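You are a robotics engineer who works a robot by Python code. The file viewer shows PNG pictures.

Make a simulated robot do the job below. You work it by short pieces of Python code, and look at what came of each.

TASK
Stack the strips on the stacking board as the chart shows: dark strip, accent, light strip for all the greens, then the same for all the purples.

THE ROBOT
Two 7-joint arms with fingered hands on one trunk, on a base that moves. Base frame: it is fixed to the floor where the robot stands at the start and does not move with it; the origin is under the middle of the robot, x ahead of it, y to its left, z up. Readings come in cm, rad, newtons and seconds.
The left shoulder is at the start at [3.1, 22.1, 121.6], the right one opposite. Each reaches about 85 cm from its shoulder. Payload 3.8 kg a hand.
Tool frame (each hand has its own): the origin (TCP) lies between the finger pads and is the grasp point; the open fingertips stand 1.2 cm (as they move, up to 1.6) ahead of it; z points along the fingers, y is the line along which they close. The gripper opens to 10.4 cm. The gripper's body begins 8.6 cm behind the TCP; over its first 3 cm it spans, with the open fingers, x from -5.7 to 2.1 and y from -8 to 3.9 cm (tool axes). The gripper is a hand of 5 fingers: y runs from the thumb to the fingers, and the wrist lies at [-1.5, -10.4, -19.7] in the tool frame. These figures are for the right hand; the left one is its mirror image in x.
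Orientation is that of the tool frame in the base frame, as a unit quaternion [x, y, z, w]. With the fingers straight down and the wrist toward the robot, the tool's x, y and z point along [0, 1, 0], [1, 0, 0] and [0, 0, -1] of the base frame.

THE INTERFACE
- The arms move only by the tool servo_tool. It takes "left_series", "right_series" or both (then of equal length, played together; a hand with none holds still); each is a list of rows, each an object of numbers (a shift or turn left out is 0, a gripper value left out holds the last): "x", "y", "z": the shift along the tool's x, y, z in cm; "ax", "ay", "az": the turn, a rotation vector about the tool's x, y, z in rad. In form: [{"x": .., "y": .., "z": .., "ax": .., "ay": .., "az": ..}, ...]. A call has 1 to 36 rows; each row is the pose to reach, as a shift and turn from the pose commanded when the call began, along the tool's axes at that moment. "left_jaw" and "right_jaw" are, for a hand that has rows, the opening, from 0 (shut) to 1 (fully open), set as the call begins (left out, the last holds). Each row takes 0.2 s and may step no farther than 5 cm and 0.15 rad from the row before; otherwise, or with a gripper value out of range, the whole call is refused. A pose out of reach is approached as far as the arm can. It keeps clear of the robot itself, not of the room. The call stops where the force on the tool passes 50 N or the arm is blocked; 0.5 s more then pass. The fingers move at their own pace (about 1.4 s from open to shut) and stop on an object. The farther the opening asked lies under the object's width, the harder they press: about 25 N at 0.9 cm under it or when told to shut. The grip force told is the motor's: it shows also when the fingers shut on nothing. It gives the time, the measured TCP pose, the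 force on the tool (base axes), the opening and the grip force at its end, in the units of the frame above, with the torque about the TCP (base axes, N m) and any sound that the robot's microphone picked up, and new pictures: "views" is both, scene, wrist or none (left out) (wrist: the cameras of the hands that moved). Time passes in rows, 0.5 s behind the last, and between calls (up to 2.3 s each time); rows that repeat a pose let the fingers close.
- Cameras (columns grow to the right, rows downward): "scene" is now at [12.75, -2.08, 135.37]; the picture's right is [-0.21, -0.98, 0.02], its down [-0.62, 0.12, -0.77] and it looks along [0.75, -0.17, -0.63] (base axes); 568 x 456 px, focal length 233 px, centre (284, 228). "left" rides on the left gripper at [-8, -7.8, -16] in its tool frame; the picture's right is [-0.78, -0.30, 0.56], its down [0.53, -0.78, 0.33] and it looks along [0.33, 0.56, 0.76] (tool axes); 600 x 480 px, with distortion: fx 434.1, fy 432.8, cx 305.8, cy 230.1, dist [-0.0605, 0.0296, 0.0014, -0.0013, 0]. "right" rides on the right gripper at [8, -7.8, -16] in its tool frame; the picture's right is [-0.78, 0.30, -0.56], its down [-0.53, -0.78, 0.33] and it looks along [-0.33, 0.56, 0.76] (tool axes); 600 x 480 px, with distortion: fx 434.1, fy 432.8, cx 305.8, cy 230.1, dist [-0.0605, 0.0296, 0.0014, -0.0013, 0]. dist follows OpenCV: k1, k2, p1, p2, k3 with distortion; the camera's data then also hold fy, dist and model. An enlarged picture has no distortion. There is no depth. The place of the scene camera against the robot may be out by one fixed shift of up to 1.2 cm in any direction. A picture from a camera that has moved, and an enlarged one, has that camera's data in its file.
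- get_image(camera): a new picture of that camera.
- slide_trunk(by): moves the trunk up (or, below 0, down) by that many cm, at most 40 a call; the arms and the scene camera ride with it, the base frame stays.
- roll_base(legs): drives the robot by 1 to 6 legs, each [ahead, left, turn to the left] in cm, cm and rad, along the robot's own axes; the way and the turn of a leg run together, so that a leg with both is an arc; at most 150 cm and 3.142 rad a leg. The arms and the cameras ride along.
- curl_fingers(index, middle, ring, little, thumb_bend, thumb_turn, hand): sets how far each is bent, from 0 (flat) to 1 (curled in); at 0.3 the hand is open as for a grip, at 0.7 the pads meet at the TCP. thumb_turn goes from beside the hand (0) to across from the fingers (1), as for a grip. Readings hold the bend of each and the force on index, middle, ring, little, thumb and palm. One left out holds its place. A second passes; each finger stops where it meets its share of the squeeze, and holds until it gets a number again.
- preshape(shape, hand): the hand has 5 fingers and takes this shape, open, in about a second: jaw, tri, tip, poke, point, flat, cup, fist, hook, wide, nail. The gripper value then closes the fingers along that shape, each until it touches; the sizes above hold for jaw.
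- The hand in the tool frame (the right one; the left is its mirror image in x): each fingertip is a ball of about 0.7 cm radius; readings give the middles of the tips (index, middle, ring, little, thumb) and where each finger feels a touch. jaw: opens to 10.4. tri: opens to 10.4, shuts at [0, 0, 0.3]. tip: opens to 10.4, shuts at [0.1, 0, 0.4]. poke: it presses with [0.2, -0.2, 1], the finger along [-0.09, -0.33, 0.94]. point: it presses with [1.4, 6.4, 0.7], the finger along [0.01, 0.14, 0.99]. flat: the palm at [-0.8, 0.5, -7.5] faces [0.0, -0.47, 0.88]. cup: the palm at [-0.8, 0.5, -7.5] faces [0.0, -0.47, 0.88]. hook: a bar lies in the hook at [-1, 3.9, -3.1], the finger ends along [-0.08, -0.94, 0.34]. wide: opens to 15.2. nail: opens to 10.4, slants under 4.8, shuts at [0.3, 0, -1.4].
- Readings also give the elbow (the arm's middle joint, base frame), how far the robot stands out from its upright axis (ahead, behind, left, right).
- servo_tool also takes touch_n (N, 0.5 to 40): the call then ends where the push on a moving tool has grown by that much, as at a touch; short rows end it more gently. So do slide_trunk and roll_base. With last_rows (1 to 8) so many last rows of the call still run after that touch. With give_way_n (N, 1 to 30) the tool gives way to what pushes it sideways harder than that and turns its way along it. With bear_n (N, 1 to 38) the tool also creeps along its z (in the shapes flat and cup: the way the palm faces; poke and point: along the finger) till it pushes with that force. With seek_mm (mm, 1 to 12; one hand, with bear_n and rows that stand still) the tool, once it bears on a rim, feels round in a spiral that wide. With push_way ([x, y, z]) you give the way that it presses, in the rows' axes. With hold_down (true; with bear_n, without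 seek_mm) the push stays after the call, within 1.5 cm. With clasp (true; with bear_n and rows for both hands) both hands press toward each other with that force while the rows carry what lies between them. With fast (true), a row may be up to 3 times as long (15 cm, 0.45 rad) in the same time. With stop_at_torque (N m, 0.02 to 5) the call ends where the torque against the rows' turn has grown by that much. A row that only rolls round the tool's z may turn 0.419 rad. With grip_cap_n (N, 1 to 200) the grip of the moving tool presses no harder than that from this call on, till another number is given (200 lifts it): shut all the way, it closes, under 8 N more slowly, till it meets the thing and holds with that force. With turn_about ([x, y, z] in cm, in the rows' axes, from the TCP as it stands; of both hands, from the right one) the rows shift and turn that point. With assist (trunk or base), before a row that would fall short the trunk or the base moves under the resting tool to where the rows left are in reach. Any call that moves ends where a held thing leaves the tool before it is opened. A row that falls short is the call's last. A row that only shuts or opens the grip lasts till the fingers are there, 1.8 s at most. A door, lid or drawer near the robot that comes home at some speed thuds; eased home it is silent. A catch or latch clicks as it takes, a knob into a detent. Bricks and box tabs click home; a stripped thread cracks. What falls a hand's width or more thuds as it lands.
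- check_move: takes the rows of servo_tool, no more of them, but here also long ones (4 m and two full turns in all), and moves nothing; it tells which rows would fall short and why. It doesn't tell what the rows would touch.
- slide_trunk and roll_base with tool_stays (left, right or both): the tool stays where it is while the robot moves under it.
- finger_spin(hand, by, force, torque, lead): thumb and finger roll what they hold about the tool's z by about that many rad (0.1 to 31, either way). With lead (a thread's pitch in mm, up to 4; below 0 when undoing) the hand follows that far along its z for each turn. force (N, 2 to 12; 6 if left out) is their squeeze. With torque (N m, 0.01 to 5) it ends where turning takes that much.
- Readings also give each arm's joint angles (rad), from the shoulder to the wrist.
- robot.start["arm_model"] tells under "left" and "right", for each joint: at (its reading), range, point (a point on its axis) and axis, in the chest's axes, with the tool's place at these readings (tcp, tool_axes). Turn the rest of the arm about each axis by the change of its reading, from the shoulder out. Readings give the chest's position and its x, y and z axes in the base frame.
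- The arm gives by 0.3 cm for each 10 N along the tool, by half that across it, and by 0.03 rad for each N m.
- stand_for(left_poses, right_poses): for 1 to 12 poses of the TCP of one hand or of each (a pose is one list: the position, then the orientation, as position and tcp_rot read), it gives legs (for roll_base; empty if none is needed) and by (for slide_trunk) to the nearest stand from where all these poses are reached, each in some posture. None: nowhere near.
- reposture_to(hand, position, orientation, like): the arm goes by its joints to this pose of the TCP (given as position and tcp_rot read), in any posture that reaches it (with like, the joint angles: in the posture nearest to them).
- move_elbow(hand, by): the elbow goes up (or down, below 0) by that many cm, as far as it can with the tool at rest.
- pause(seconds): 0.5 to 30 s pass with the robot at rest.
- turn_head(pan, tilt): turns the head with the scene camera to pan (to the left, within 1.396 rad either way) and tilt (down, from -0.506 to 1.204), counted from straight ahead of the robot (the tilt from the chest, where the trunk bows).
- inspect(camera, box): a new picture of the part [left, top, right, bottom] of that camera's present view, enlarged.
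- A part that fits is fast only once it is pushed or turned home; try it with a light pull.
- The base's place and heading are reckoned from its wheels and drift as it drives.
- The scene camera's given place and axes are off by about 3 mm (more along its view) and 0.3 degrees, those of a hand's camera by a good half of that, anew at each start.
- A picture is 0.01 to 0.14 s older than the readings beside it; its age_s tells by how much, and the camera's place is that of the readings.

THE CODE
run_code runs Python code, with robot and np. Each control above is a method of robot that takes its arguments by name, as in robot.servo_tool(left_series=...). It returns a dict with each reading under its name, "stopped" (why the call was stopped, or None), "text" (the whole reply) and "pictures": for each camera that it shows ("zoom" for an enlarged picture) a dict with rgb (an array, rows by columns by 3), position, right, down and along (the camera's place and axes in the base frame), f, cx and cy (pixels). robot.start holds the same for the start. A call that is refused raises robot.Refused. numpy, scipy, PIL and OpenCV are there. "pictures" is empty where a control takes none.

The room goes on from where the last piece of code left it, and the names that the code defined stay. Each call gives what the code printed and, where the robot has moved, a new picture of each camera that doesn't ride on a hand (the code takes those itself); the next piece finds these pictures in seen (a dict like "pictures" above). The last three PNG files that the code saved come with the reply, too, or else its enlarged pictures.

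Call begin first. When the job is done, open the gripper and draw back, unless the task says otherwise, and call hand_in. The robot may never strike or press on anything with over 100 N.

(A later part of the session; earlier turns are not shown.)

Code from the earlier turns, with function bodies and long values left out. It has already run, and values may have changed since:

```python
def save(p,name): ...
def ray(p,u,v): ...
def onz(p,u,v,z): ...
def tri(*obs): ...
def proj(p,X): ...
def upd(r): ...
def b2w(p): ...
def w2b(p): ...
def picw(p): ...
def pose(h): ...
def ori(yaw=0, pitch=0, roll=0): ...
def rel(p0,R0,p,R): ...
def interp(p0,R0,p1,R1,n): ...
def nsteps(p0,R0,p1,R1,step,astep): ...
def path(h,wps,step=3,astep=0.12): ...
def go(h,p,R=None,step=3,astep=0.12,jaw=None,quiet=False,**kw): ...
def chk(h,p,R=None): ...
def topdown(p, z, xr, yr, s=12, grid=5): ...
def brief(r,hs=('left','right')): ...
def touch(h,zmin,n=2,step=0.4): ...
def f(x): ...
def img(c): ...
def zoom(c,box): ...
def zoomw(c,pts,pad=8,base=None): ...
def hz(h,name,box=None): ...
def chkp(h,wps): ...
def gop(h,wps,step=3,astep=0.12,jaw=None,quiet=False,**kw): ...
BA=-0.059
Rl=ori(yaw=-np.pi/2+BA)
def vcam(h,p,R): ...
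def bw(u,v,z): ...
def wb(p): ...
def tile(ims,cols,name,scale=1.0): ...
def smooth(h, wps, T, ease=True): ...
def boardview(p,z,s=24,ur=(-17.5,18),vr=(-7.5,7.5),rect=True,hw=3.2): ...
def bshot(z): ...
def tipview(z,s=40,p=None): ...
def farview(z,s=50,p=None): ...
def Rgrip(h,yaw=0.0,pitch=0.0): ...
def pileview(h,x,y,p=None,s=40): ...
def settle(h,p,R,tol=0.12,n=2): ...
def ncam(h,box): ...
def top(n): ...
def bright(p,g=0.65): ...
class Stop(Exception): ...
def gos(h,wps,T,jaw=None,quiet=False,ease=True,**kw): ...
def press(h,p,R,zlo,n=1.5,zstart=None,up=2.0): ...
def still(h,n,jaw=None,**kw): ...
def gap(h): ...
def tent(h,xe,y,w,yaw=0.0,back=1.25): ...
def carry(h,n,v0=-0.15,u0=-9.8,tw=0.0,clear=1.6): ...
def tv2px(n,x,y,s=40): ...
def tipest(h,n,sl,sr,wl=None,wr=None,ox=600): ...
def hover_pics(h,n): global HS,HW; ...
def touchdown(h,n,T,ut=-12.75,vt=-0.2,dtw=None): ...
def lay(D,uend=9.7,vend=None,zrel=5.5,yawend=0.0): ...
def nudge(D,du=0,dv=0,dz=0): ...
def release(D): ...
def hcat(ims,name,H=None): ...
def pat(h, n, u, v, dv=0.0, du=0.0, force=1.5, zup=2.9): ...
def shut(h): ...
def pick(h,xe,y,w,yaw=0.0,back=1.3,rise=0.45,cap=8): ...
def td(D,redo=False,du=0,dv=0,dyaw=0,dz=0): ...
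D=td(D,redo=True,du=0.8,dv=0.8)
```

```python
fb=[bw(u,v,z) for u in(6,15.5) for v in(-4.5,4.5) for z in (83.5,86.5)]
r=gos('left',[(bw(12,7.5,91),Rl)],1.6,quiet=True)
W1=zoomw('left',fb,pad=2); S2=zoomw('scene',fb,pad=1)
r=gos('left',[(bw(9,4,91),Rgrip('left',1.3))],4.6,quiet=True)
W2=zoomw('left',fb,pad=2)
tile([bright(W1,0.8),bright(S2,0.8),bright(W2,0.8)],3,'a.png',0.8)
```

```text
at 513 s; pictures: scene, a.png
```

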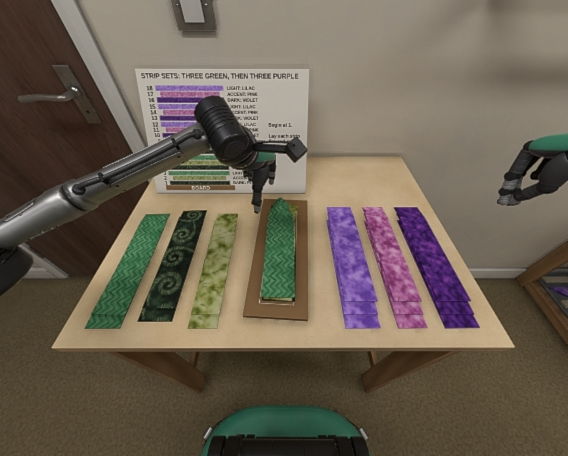

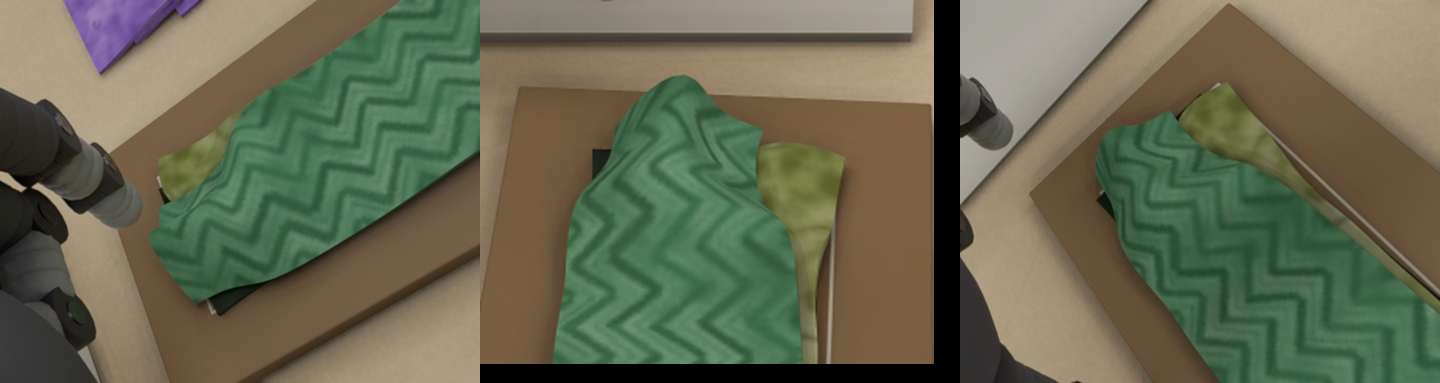

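```python
r=gos('left',[(bw(9,1.5,89.5),Rl)],4.6,quiet=True,jaw=0.0,grip_cap_n=10)
pat('left',3,8.8,0.3,dv=-0.5); ims=[farview(top(3),s=32)]
pat('left',3,11.0,0.3,dv=-0.7); ims.append(farview(top(3),s=32))
pat('left',3,12.8,0.2,dv=-0.8,zup=3.2)
r=gos('left',[(bw(12,7.5,91),Rl)],1.6,quiet=True); ims.append(farview(top(3),s=32))
hcat(ims,'a.png'); hcat([boardview(bshot(top(3)),top(3),s=14),bright(zoomw('left',fb,pad=2),0.8)],'b.png')
```

```text
pat [ 8.89  0.25 85.01] over top 0.89 True
pat [10.94  0.41 84.71] over top 0.59 False
pat [12.82  0.31 84.72] over top 0.60 False
at 541 s; pictures: scene, a.png, b.png
```

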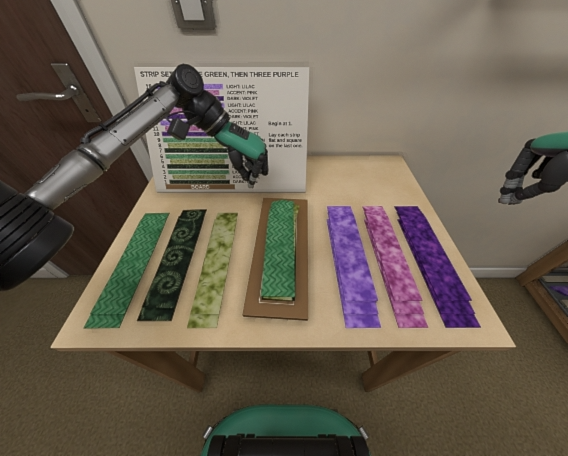

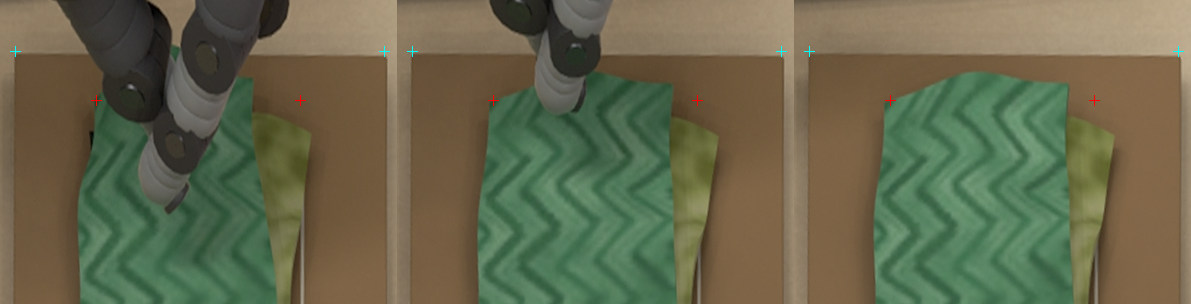

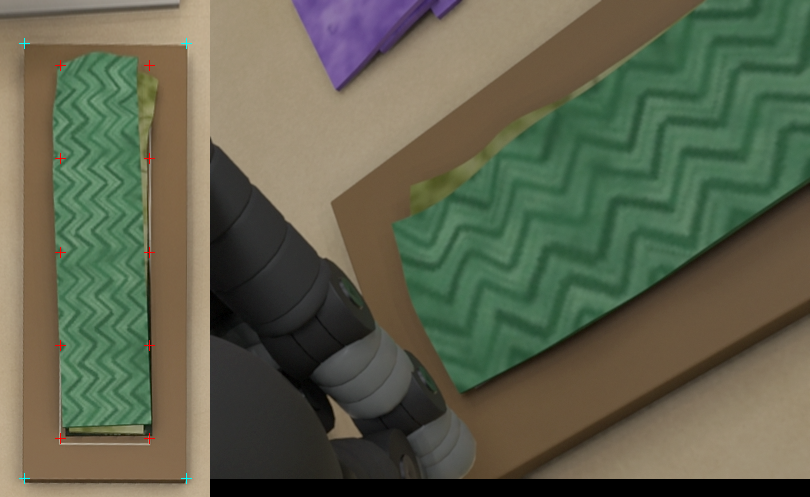

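```python
def look(h,x,y):
    s=1 if h=='left' else -1
    gos(h,[([x+0.3,y+2*s,max(91,pose(h)[0][2]) if abs(y)>0 else 91],Rgrip(h)),([x+0.3,y+2*s,89.5],Rgrip(h))],max(2.4,abs(pose(h)[0][1]-y)*0.12//0.2*0.2),quiet=True,jaw=0.72,grip_cap_n=200)
    def pv(c):
        p=zoomw(c,[[x+a,y+b,82.35] for a in(-6,2) for b in(-5,5)],pad=2)
        return bright(topdown(p,82.35,(x-6,x+2),(y-5,y+5),s=40,grid=1),0.75)
    return [pv(h),pv('scene')]
hcat(look('left',73.3,24.5),'a.png')
```

```text
at 545 s; pictures: scene, a.png
```

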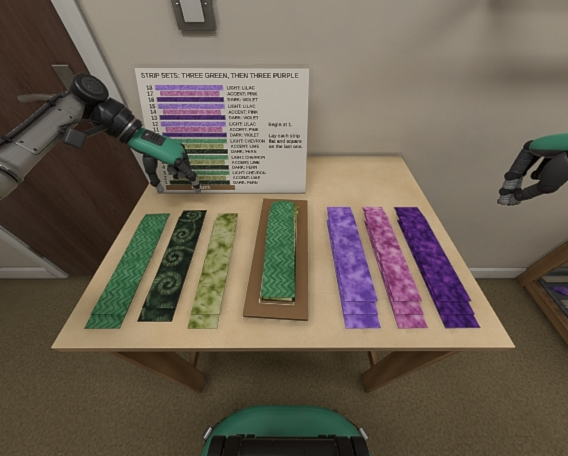

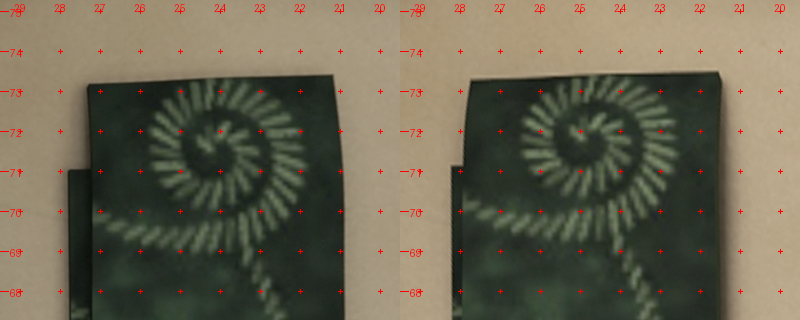

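```python
def pick(h,xe,y,w,yaw=0.0,back=1.25,rise=0.3,cap=6,pitch=-0.005):
    R=Rgrip(h,yaw,pitch); x=xe-back
    gos(h,[([x,y,88],R),([x,y,84.3],R)],2.0,jaw=(w+1.15)/10.4,quiet=True,grip_cap_n=200)
    settle(h,np.array([x,y,84.0]),R)
    for i in range(3):
        r=go(h,[x,y,82.6],R,step=0.25,touch_n=2.0,quiet=True)
        if pose(h)[0][2]<83.25: break
    p0=pose(h)[0]; print('touch',p0.round(2),r[h+'_finger forces'])
    box=[230,180,450,400]
    r=still(h,3,(w-1.8)/10.4,grip_cap_n=4); g=[gap(h)]; print(r[h+'_finger forces'])
    ims=[bright(ncam(h,box),0.7)]
    r=still(h,4,0.14,grip_cap_n=4); g.append(gap(h))
    ims.append(bright(ncam(h,box),0.7))
    r=still(h,2,0.24); g.append(gap(h))
    p,_=pose(h); go(h,[x-0.15,y,max(p0[2],83.05)+rise],R,quiet=True)
    r=still(h,3,0.1,grip_cap_n=3); g.append(gap(h))
    r=still(h,5,0.0,grip_cap_n=cap); g.append(gap(h))
    ims.append(bright(ncam(h,box),0.7))
    p,_=pose(h); print('grip at',p.round(2))
    r=gos(h,[(p+[-1.2,0,5.5],R)],2.0,quiet=True); g.append(gap(h)); print(g,r[h+'_grip_force'])
    ims.append(bright(ncam(h,[220,150,520,450]),0.7))
    return ims
tile(pick('left',73.3,24.4,6.3),4,'a.png',0.55)
```

```text
touch [72.06 24.25 83.04] [1.1, 0.0, 0.0, 0.1, 0.1, 0.0]
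[1.5, 0.1, 0.0, 0.1, 0.0, 0.0]
grip at [72.01 24.47 83.27]
[(3.73, -0.09), (1.8, -0.11), (1.78, -0.11), (1.2, -0.16), (0.76, -0.14), (0.75, -0.2)] 6.0
at 558 s; pictures: scene, a.png
```

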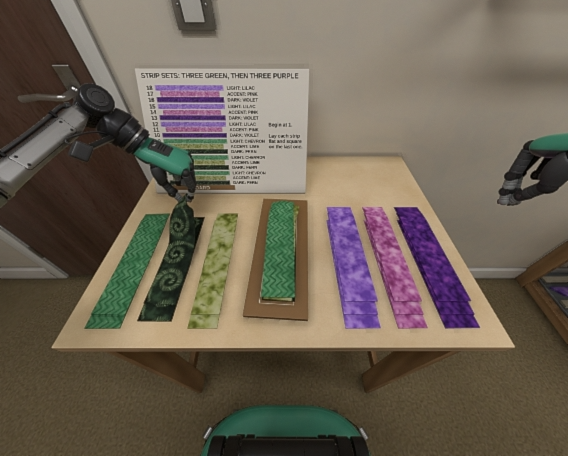

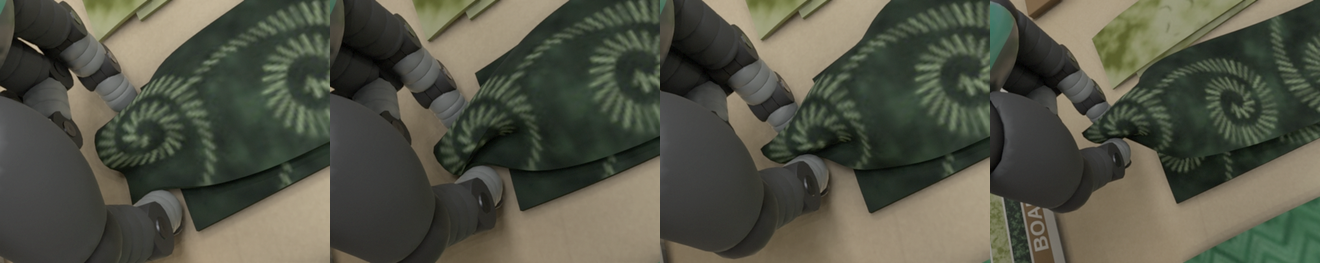

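```python
ims=[bright(ncam('left',[260,220,400,350]),0.55)]
r=still('left',5,0.0,grip_cap_n=9); print(gap('left'),r['left_grip_force'],r['left_grip_width'])
ims.append(bright(ncam('left',[260,220,400,350]),0.55))
p,_=pose('left')
ims.append(bright(zoomw('scene',[p+[a,b,c] for a in(-3,2) for b in(-3,3) for c in(-3,3)],pad=1),0.55))
tile(ims,3,'a.png',0.7)
```

```text
(0.32, -0.2) 8.6 0.69
at 560 s; pictures: scene, a.png
```

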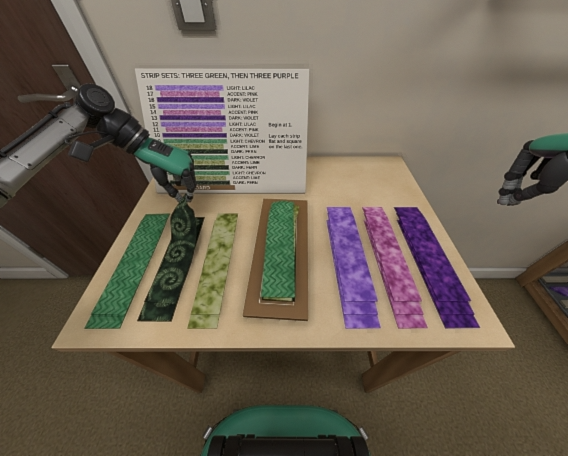

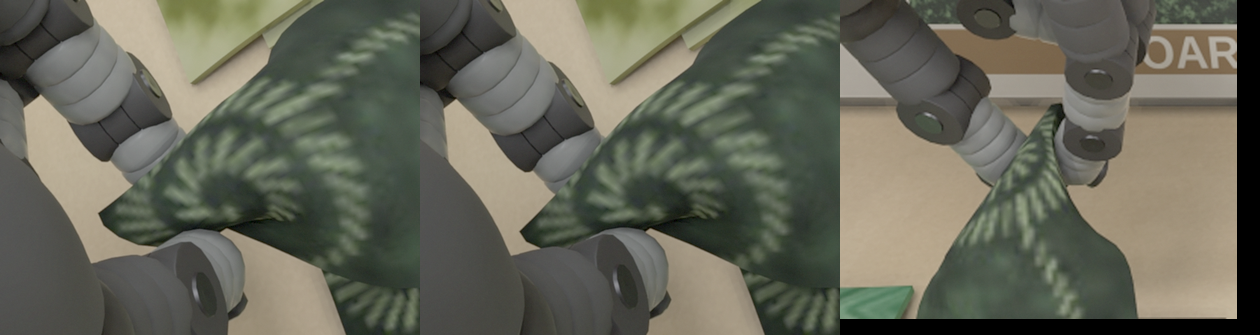

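```python
r=still('left',1,0.0,grip_cap_n=6.5)
carry('left',3,clear=1.3,tw=-0.1,v0=-0.4)
hcat(hover_pics('left',3),'a.png')
```

```text
peeled (0.36, -0.17)
hover [ -9.74  -0.32 108.16] (0.27, -0.12)
at 576 s; pictures: scene, a.png
```

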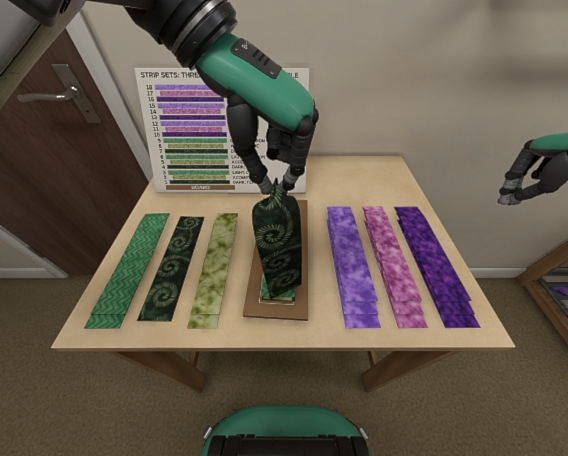

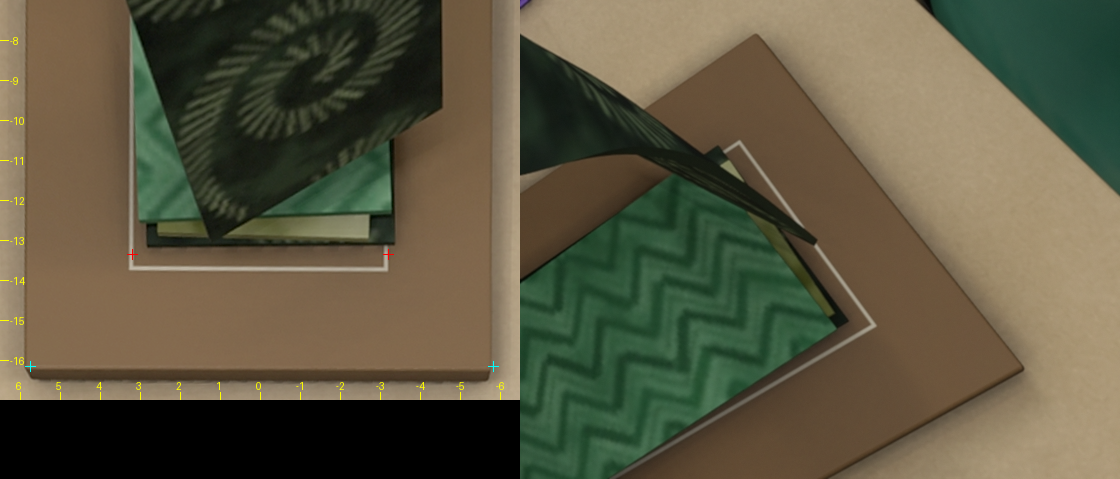

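```python
T=tipest('left',3,(211,238),(441,107),(816,243),ox=520)
def rehover(h,n,T,ut=-12.7,vt=-0.15,clear=1.0,dtw=None):
    dy=-T['tw'] if dtw is None else dtw
    o=T['off']; c,s=np.cos(dy),np.sin(dy); o2=np.array([c*o[0]-s*o[1],s*o[0]+c*o[1]])
    gos(h,[(bw(ut-o2[0]-0.5,vt-o2[1],top(n)-o[2]+clear),Rgrip(h,BA+T['hy']+dy))],3.2,quiet=True)
    upd(robot.pause(seconds=3)); print('hover',wb(pose(h)[0]).round(2),gap(h))
    ims=hover_pics(h,n); upd(robot.pause(seconds=0.5)); 
    hcat(ims+[tipview(top(n),s=20)],'a.png')
rehover('left',3,T)
```

```text
L [-13.67   1.07  85.79] [0.01, 0.01]
tip [-12.11  -1.68  85.79] width 6.35 twist 0.518 off [ -2.37  -1.36 -22.37] hand yaw -0.101
hover [-10.44  -0.22 107.37] (0.27, -0.12)
at 583 s; pictures: scene, a.png
```

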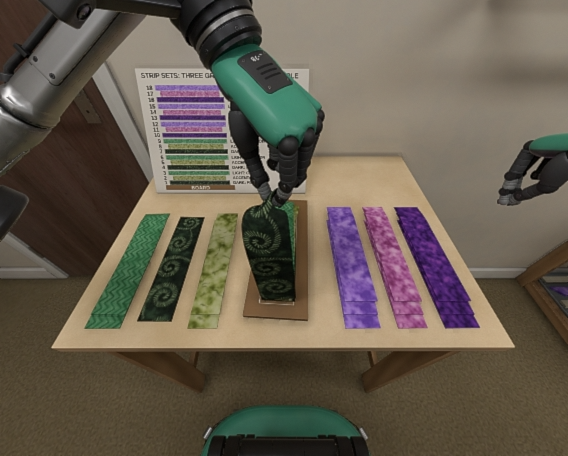

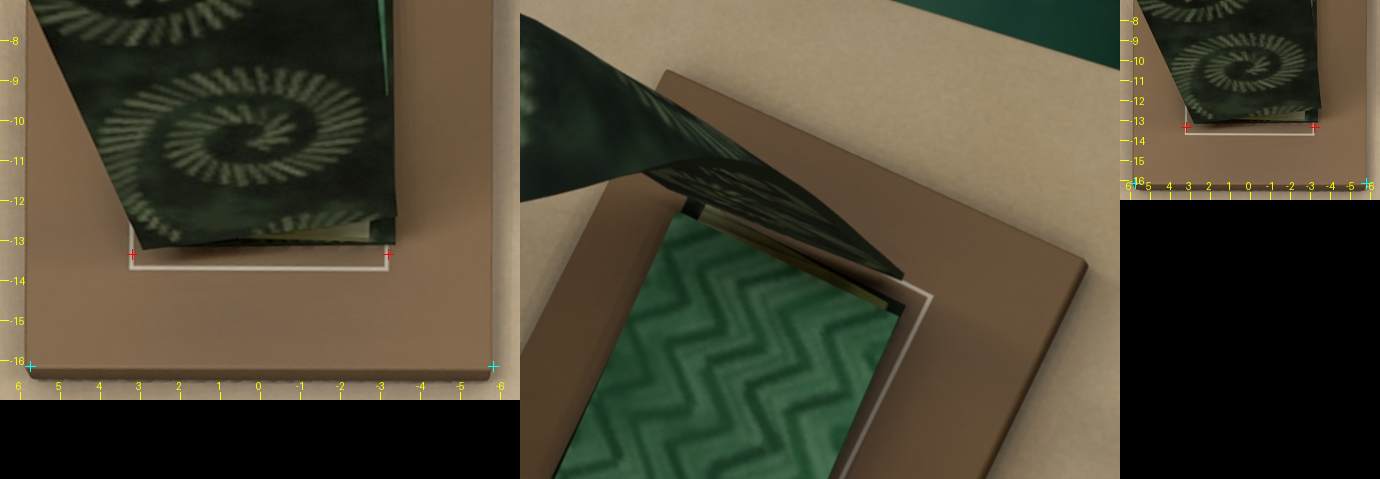

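```python
T=tipest('left',3,(143,249),(397,215),(903,277),(645,172),ox=520)
D=touchdown('left',3,T,ut=-12.5,vt=-0.15,dtw=0.0)
```

```text
L [-13.41   2.89  84.52] [0.02, 0.02]
R [-12.94  -3.59  85.82] [0.28, 0.28]
tip [-13.27  -0.26  85.17] width 6.4 twist 0.041 off [ -2.83  -0.04 -22.19] hand yaw -0.613
down [ -7.6   -0.15 104.41] (0.27, -0.12) {'u': -9.67, 'v': -0.11, 'z': 106.31, 'yaw': -0.61, 'h': 'left', 'n': 3, 'vt': -0.15}
at 591 s; pictures: scene, a.png
```

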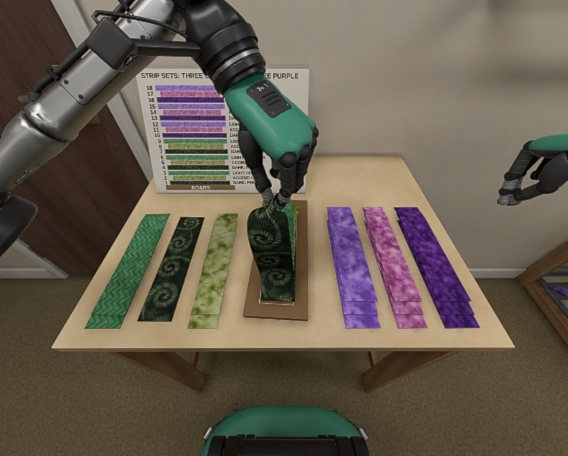

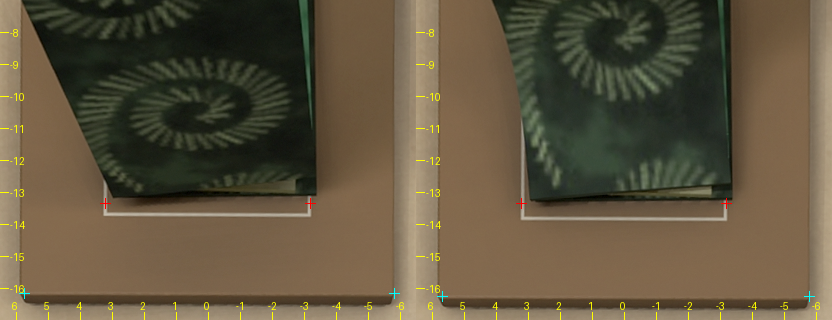

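```python
hcat(lay(D,uend=10.0,vend=-0.35,yawend=-0.05),'a.png')
```

```text
laid [ 9.86 -0.28 89.55] (0.24, -0.11)
at 597 s; pictures: scene, a.png
```

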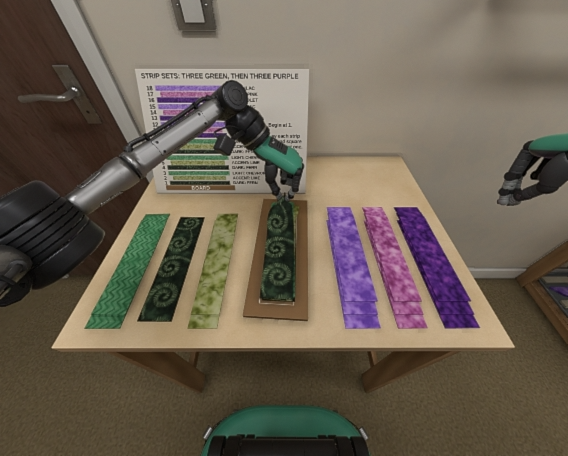

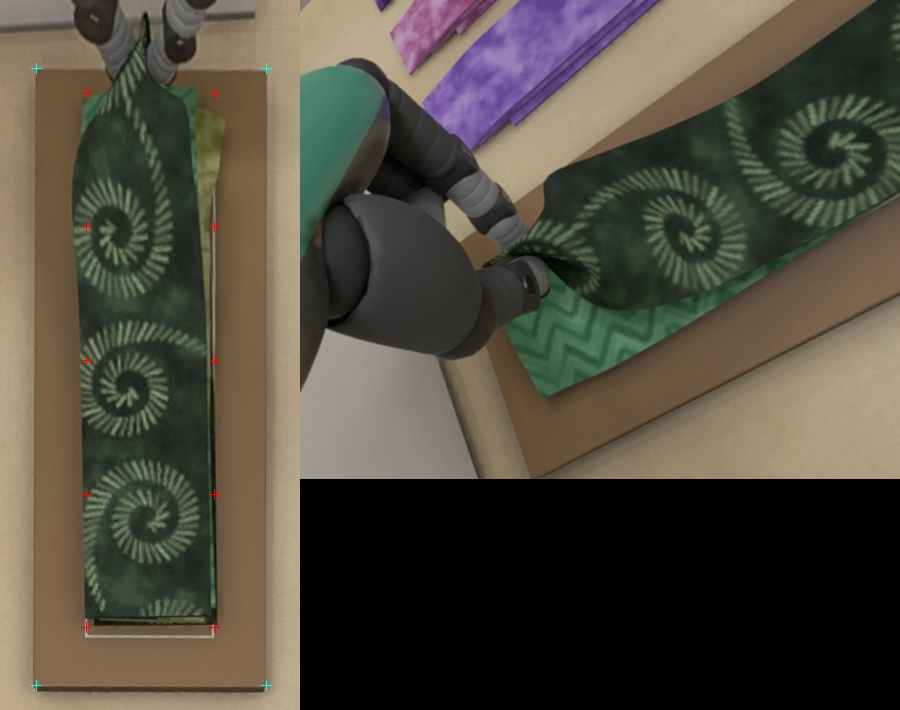

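```python
hcat([nudge(D,0,-0.7)]+release(D),'a.png')
```

```text
at [ 9.96 -0.97 89.6 ]
at 599 s; pictures: scene, a.png
```

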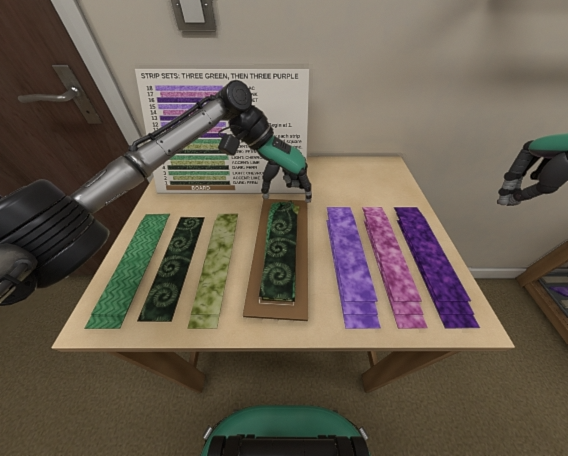

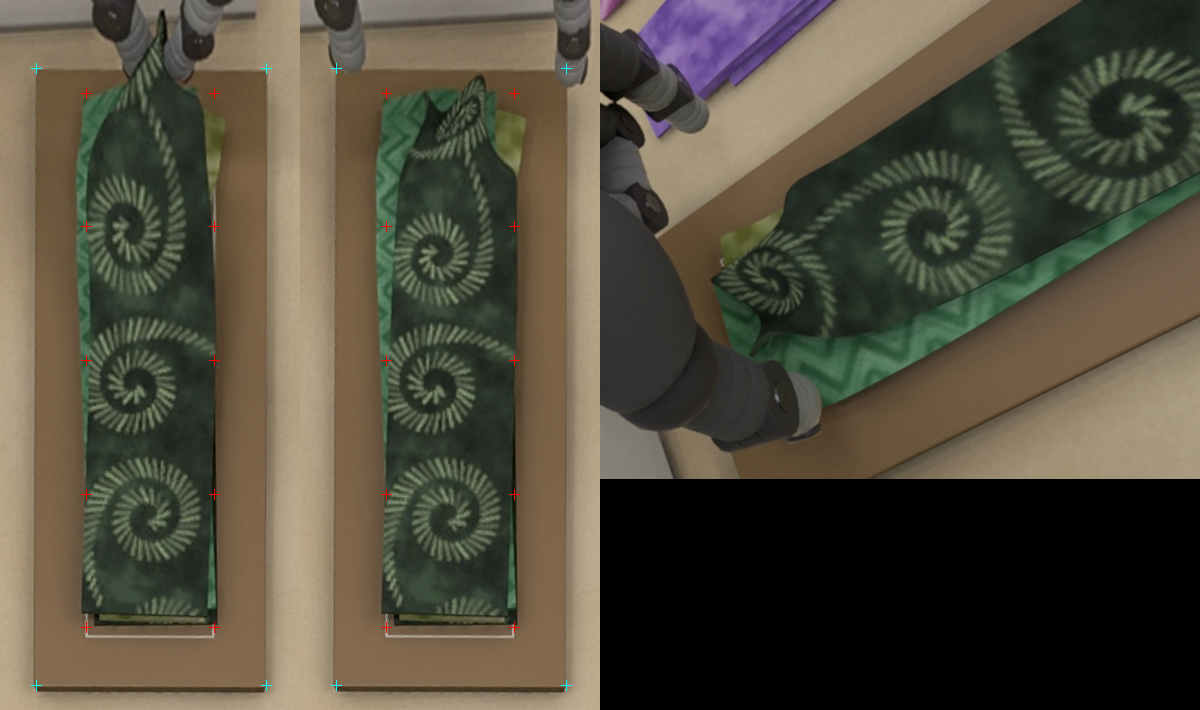

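```python
def inspect3(h,n,third=True):
    s=1 if h=='left' else -1
    fb=[bw(u,v,z) for u in(7,15) for v in(-4,4) for z in (top(n)-0.3,top(n)+2)]
    gos(h,[(bw(13,7*s,top(n)+5.5),Rgrip(h,BA))],2.0,quiet=True,jaw=0.8,grip_cap_n=200)
    W1=zoomw(h,fb,pad=2); S2=zoomw('scene',fb,pad=1); out=[W1,S2]
    if third:
        gos(h,[(bw(10,4*s,top(n)+5.5),Rgrip(h,1.4*s))],4.8,quiet=True,jaw=0.5)
        out.append(zoomw(h,fb,pad=2))
    tile([bright(x,0.6) for x in out],3,'a.png',0.8); return out
W1,S2,W2=inspect3('left',4)
```

```text
at 607 s; pictures: scene, a.png
```

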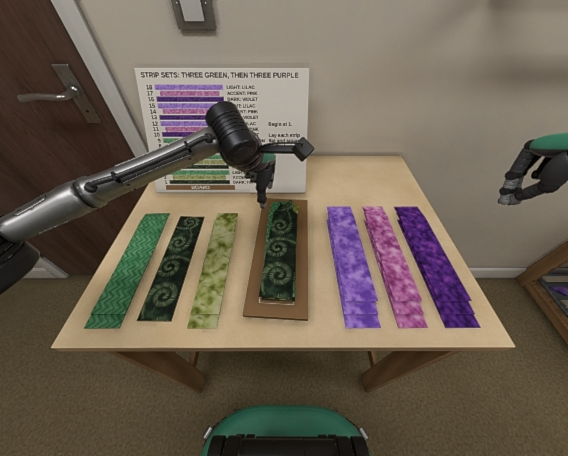

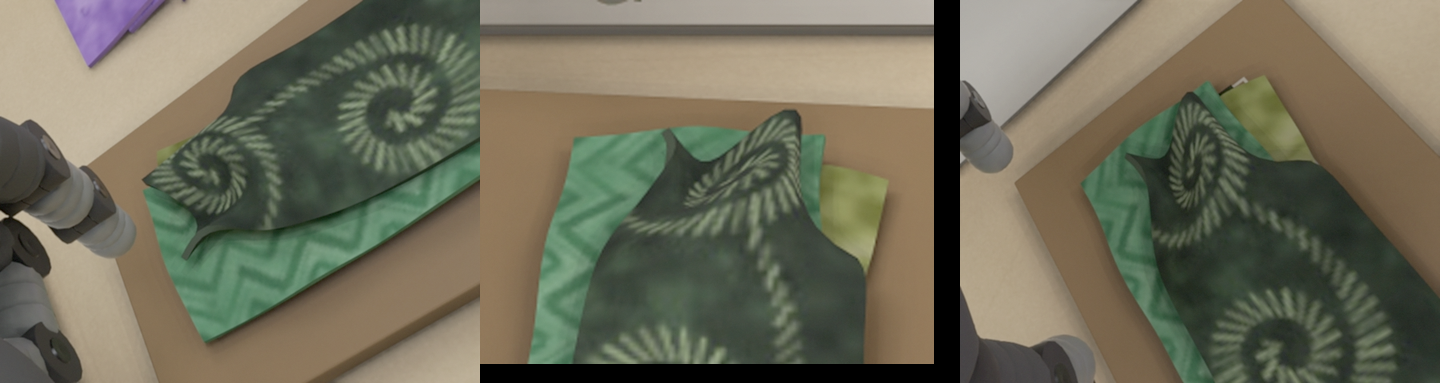

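```python
for nm,a,b,c in [('apex',(387,140),(182,225),(285,119)),('Lcorner',(235,162),(234,321),(209,195)),('valley',(277,201),(245,269),(250,196)),('Rshoulder',(477,326),(297,100),(440,201))]:
    X,e=tri((S2,*a),(W1,*b),(W2,*c)); print(nm,wb(X).round(2),e)
gos('left',[([66,18,94],Rgrip('left',0.6)),([66,26,95],Rgrip('left'))],5.0,quiet=True)
upd(robot.preshape(shape='tip',hand='right'))
RR=Rgrip('right')
chkp('right',[([62,-24,96],Rgrip('right',-0.6)),(bw(13,-8,90),Rgrip('right',BA))])
gos('right',[([62,-24,96],Rgrip('right',-0.6)),([68,-16,93],RR)],6.0,quiet=True)
r=gos('right',[(bw(13,-8.5,90),Rgrip('right',BA,0.15))],2.0); print(r['right_joint angles'])
fb=[bw(u,v,z) for u in(7,15) for v in(-4,4) for z in (84,86.4)]
W3=zoomw('right',fb,pad=2); bright(W3,0.55).save('a.png')
```

```text
apex [13.02 -1.78 85.6 ] [0.27, 0.06, 0.23]
Lcorner [13.04  1.   84.83] [0.21, 0.07, 0.2]
valley [12.14  0.1  84.96] [0.34, 0.13, 0.25]
Rshoulder [ 9.12 -3.43 84.99] [0.22, 0.1, 0.23]
every row is in reach
t=621.6 stop=None
 right p=[73.41 -7.45 89.94] z=[ 0.    0.15 -0.99] y=[0.05 0.99 0.15] F=[-0.  -0.4  0.4] w=9.33 gf=0.0 ff=[0.1, 0.1, 0.1, 0.0, 0.0, 0.1]
[1.155, 0.335, -0.599, 1.112, 1.426, -1.518, -1.061]
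at 622 s; pictures: scene, a.png
```

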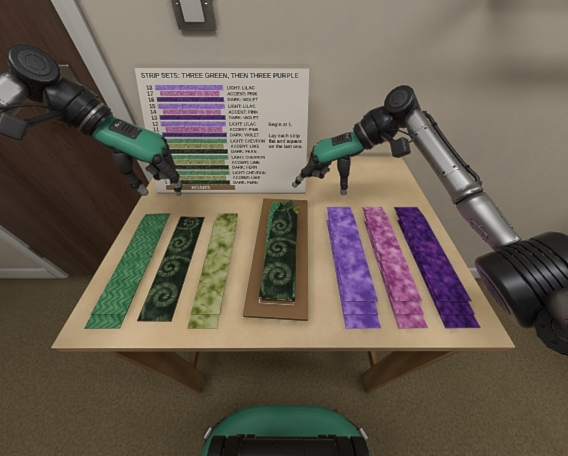

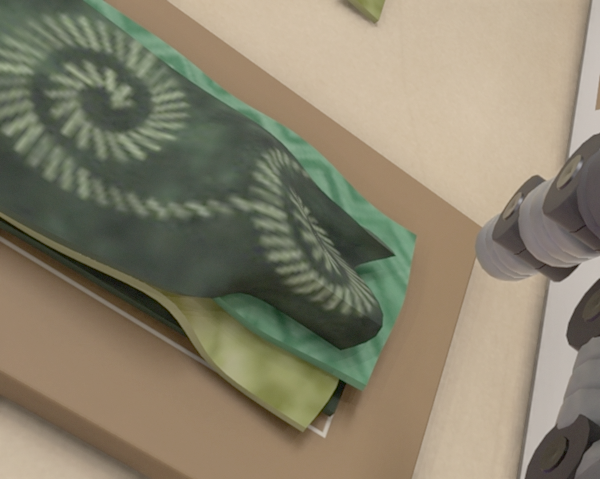

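```python
still('right',7,0.0,grip_cap_n=10); still('left',7,0.0,grip_cap_n=10)
def pin(h,n,u,v,f=2.5,pitch=0.45):
    R=Rgrip(h,BA,pitch); t=top(n)
    gos(h,[(bw(u,v,t+5),R),(bw(u,v,t+2.0),R)],4.0,quiet=True)
    r=go(h,bw(u,v,t+0.2),R,step=0.2,touch_n=1.5,quiet=True)
    r=still(h,3,bear_n=f,hold_down=True); print('pin',wb(pose(h)[0]).round(2),r[h+'_contact_force'],r['stopped'])
pin('left',4,2.5,0.0)
Rr=Rgrip('right',BA,0.15)
r=gos('right',[(bw(12.5,-2.9,89),Rr),(bw(12.5,-2.8,86.9),Rr)],2.4); print(r['right_fingertips'])
ims=[bright(ncam('right',[240,170,440,370]),0.55)]
r=gos('right',[(bw(12.5,-2.55,86.45),Rr),(bw(12.5,-1.8,86.3),Rr)],1.6,quiet=True); print(wb(pose('right')[0]))
ims.append(bright(ncam('right',[240,170,440,370]),0.55))
ims.append(bright(zoomw('scene',fb,pad=1),0.55))
tile(ims,3,'a.png',0.7)
```

```text
pin [2.460e+00 3.000e-02 8.532e+01] [-0.9, -0.3, 1.5] None
t=642.5 stop=None
 right p=[73.16 -1.63 86.86] z=[ 0.01  0.14 -0.99] y=[0.06 0.99 0.15] F=[-0.5  0.1  0. ] w=0.0 gf=10.3 ff=[0.1, 0.1, 0.1, 0.1, 0.0, 0.0]
  ! left_still pressing with: 2.5
[[0.66, 0.33, 0.46], [-0.94, -0.24, -5.91], [-2.52, -0.47, -6.65], [-3.69, -0.57, -6.97], [-0.04, -0.63, 0.34]]
[12.54660005 -1.75193158 86.27      ]
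at 644 s; pictures: scene, a.png
```

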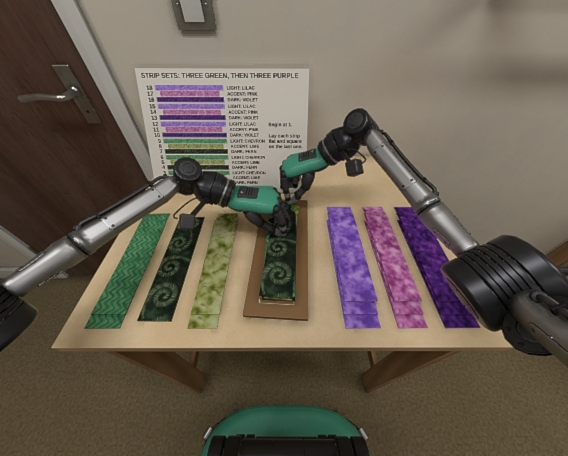

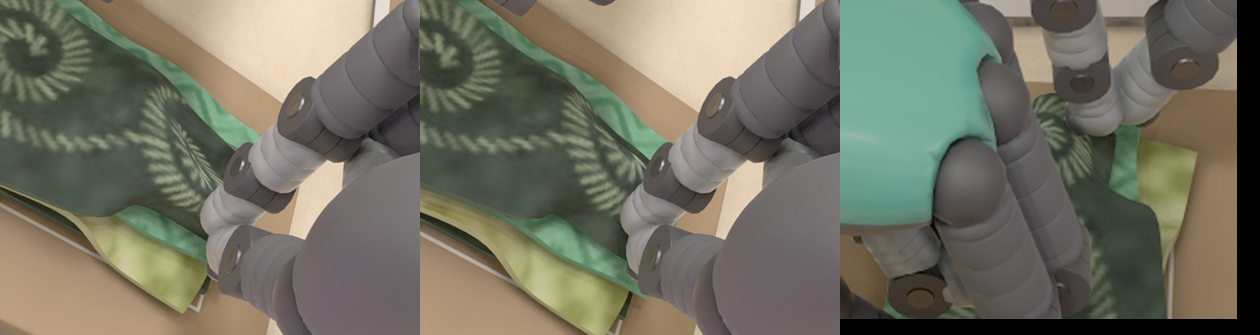

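```python
r=gos('right',[(bw(12.5,-1.3,85.9),Rr)],1.0,quiet=True)
r=go('right',bw(12.5,-1.3,84.9),Rr,step=0.2,touch_n=1.5); 
ims=[bright(ncam('right',[240,170,440,370]),0.55)]
r=gos('right',[(bw(12.5,-1.5,88),Rr),(bw(13,-8,89.5),Rr)],2.4,quiet=True)
ims.append(bright(zoomw('right',fb,pad=2),0.55))
ims.append(bright(zoomw('scene',fb,pad=1),0.55))
tile(ims,3,'a.png',0.7)
```

```text
t=647.5 stop=stopped in row 6 (right hand): the force on the tool changed by as much as was asked; the commanded pose now lies on the row's line, as far along as the tool got
 right p=[73.22 -0.24 85.02] z=[ 0.01  0.14 -0.99] y=[0.06 0.99 0.15] F=[ 0.8 -1.2  1.5] w=0.0 gf=10.3 ff=[0.0, 0.1, 0.1, 0.0, 0.0, 0.0]
  ! left_still pressing with: 2.5
  ! stopped in row 6 (right hand): the force on the tool changed by as much as was asked; the commanded pose now lies on the row's line, as far along as the tool got
at 650 s; pictures: scene, a.png
```

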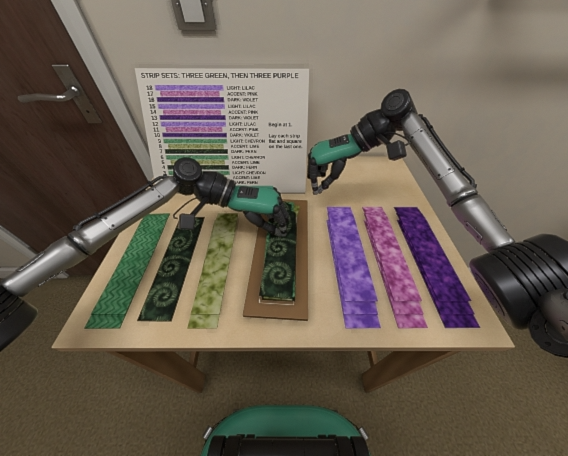

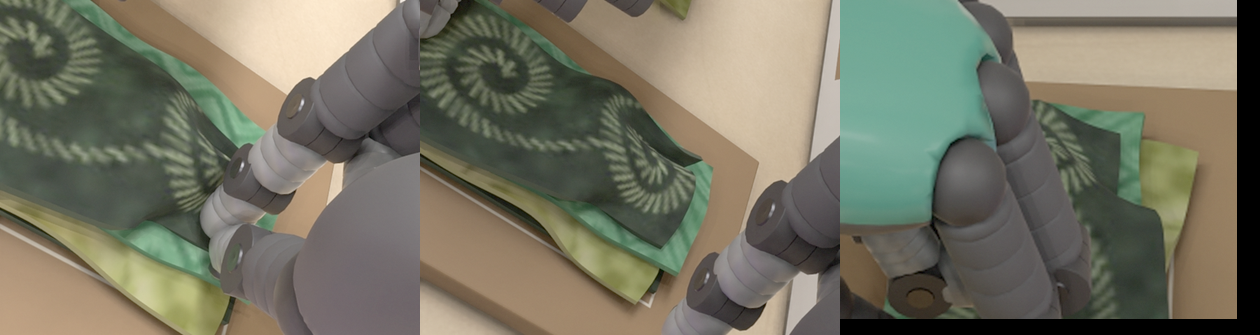

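```python
p,R=pose('left')
gos('left',[(p+[0,0,3.5],R),(bw(11,9,90),Rgrip('left',BA,0.2))],3.0,quiet=True)
fb=[bw(u,v,z) for u in(8,15) for v in(-4,4) for z in (84,86)]
W1=zoomw('left',fb,pad=2); S2=zoomw('scene',fb,pad=1); W3=zoomw('right',fb,pad=2)
hcat([bright(W1,0.55),bright(farview(top(4)+0.2,s=48),0.75)],'a.png')
```

```text
at 653 s; pictures: scene, a.png
```

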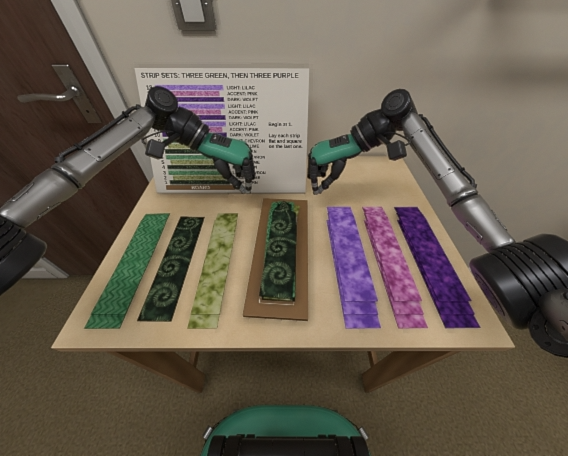

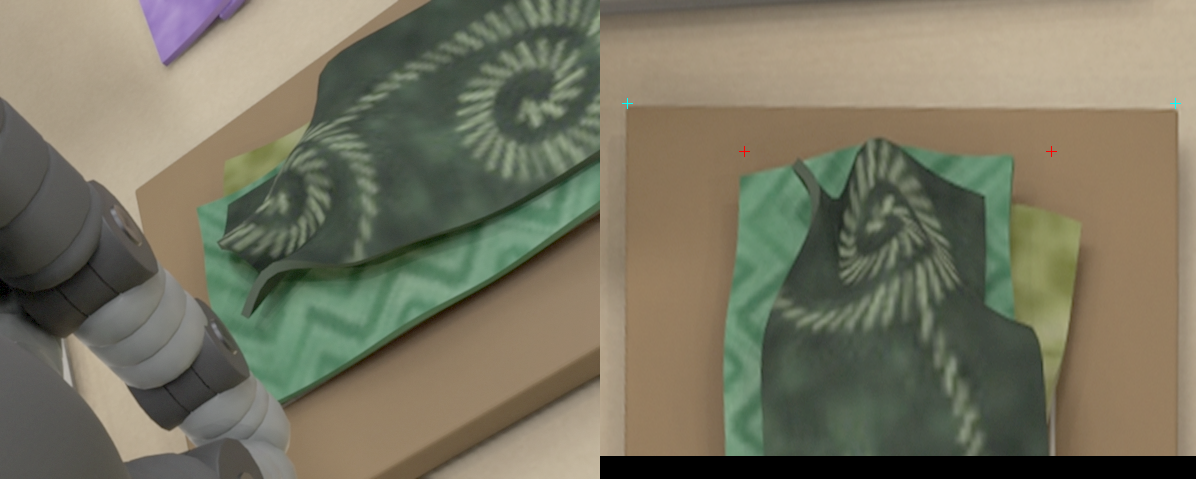

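```python
gos('right',[(bw(4,-6,90),Rgrip('right',BA,0.45))],2.0,quiet=True)
pin('right',4,2.0,0.0,pitch=0.5)
def pat(h,n,u,v,dv=0.0,du=0.0,force=1.5,zup=2.7,pitch=0.0,zend=0.55):
    R=Rgrip(h,BA,pitch); t=top(n)
    q=wb(pose(h)[0]); T=max(1.2,np.linalg.norm(q[:2]-[u,v])*0.25//0.2*0.2)
    gos(h,[(bw(u-du,v-dv,t+zup+0.6),R),(bw(u-du,v-dv,t+zup),R)],T,quiet=True)
    gos(h,[(bw(u-du*0.55,v-dv*0.55,t+zup*0.8),R),(bw(u,v,t+1.35),R)],1.2,quiet=True)
    r=go(h,bw(u,v,t+zend),R,step=0.2,touch_n=force,quiet=True); q=wb(pose(h)[0])
    print('pat',q.round(2),'over top %.2f'%(q[2]-t),r['stopped'] is not None)
    gos(h,[(bw(q[0],q[1],t+zup+0.6),R)],0.8,quiet=True)
pat('left',4,12.2,-0.6,dv=-1.3,pitch=0.2)
gos('left',[(bw(12,7,89),Rgrip('left',BA,0.2))],1.6,quiet=True)
hcat([bright(zoomw('left',fb,pad=2),0.55),bright(farview(top(4)+0.2,s=48),0.75)],'a.png')
```

```text
pin [2.120e+00 8.000e-02 8.518e+01] [-0.2, -1.4, 2.0] None
pat [12.19 -0.54 85.07] over top 0.66 True
at 671 s; pictures: scene, a.png
```

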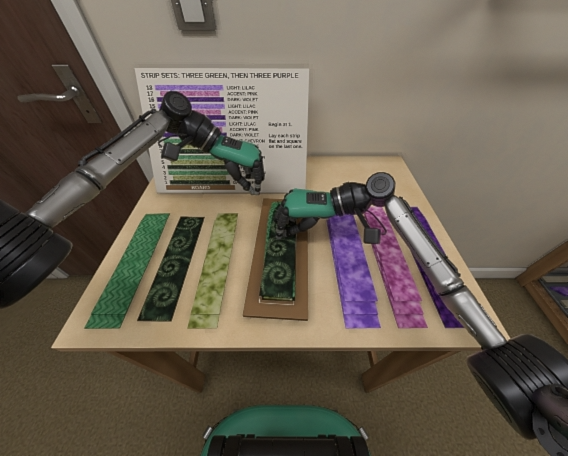

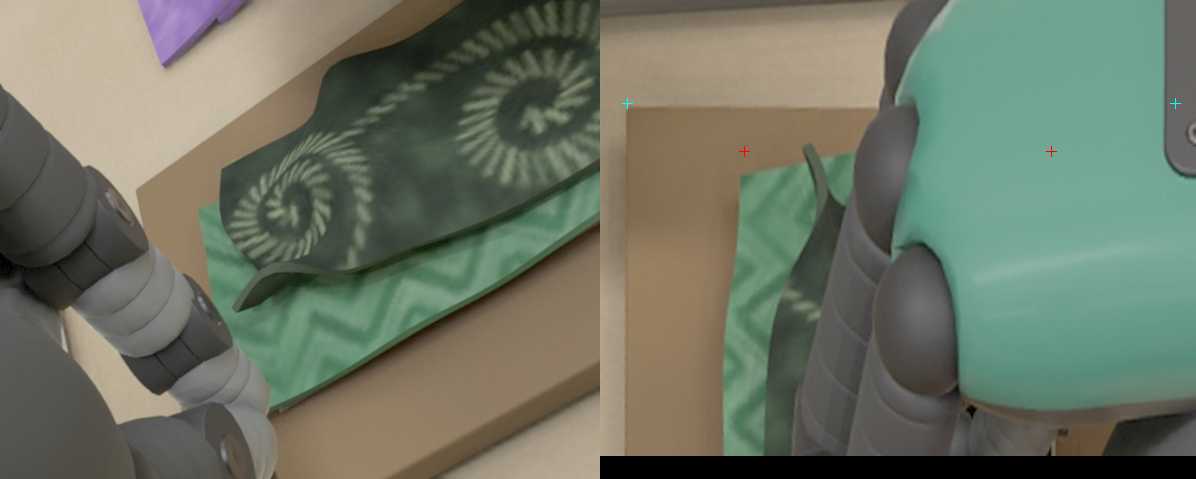

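```python
R=Rgrip('left',BA,0.15); t=top(4)
gos('left',[(bw(11.9,-0.3,t+4),R),(bw(11.9,-0.3,t+1.55),R)],2.4,quiet=True)
gos('left',[(bw(11.9,0.9,t+1.45),R),(bw(11.9,1.6,t+1.15),R)],1.6,quiet=True)
r=go('left',bw(11.9,1.7,t+0.4),R,step=0.2,touch_n=1.5,quiet=True); print(wb(pose('left')[0]))
gos('left',[(bw(11.9,1.7,t+3.5),R),(bw(12,7,89),Rgrip('left',BA,0.2))],2.0,quiet=True)
p,R=pose('right'); gos('right',[(p+[0,0,3.5],R),(bw(11,-9,90),Rgrip('right',BA,0.15))],3.0,quiet=True)
hcat([bright(zoomw('left',fb,pad=2),0.55),bright(farview(top(4)+0.1,s=40),0.75),bright(zoomw('right',fb,pad=2),0.55)],'a.png',H=380)
```

```text
[11.88035856  1.4701985  84.86      ]
at 683 s; pictures: scene, a.png
```

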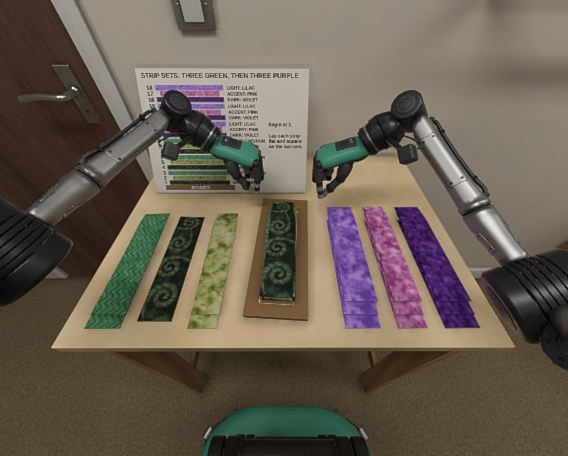

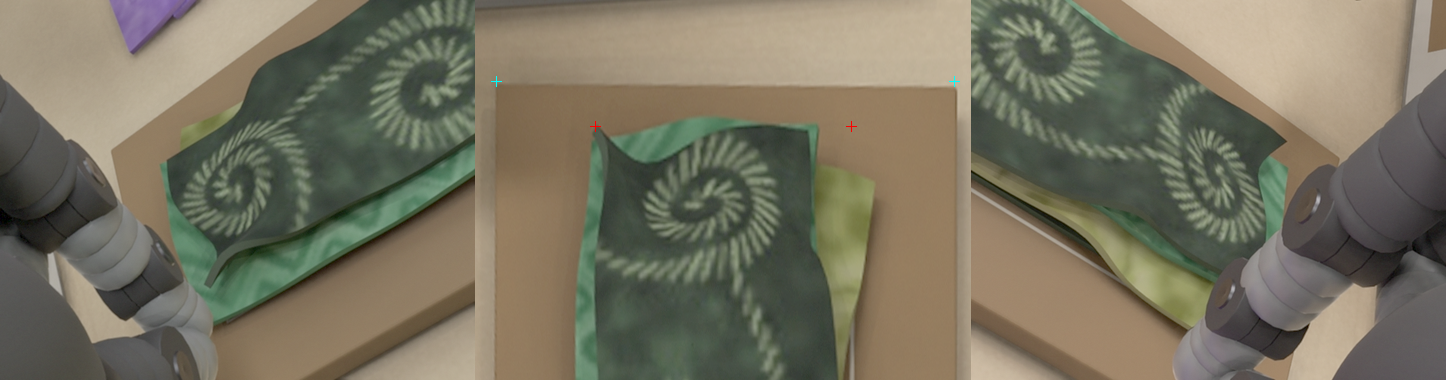

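```python
pat('left',4,12.0,2.1,dv=0.4,pitch=0.1,zend=0.3)
gos('left',[(bw(12,7,90),Rgrip('left',BA))],1.6,quiet=True)
PARK={'left':[64,26,97],'right':[64,-22,97]}
def park(h,T=3.6): gos(h,[(PARK[h],Rgrip(h))],T,quiet=True)
park('right')
ims=look('left',72.3,15.5)
hcat([boardview(bshot(top(4)),top(4),s=16)]+ims,'a.png')
```

```text
pat [12.1   2.22 84.93] over top 0.52 True
at 698 s; pictures: scene, a.png
```

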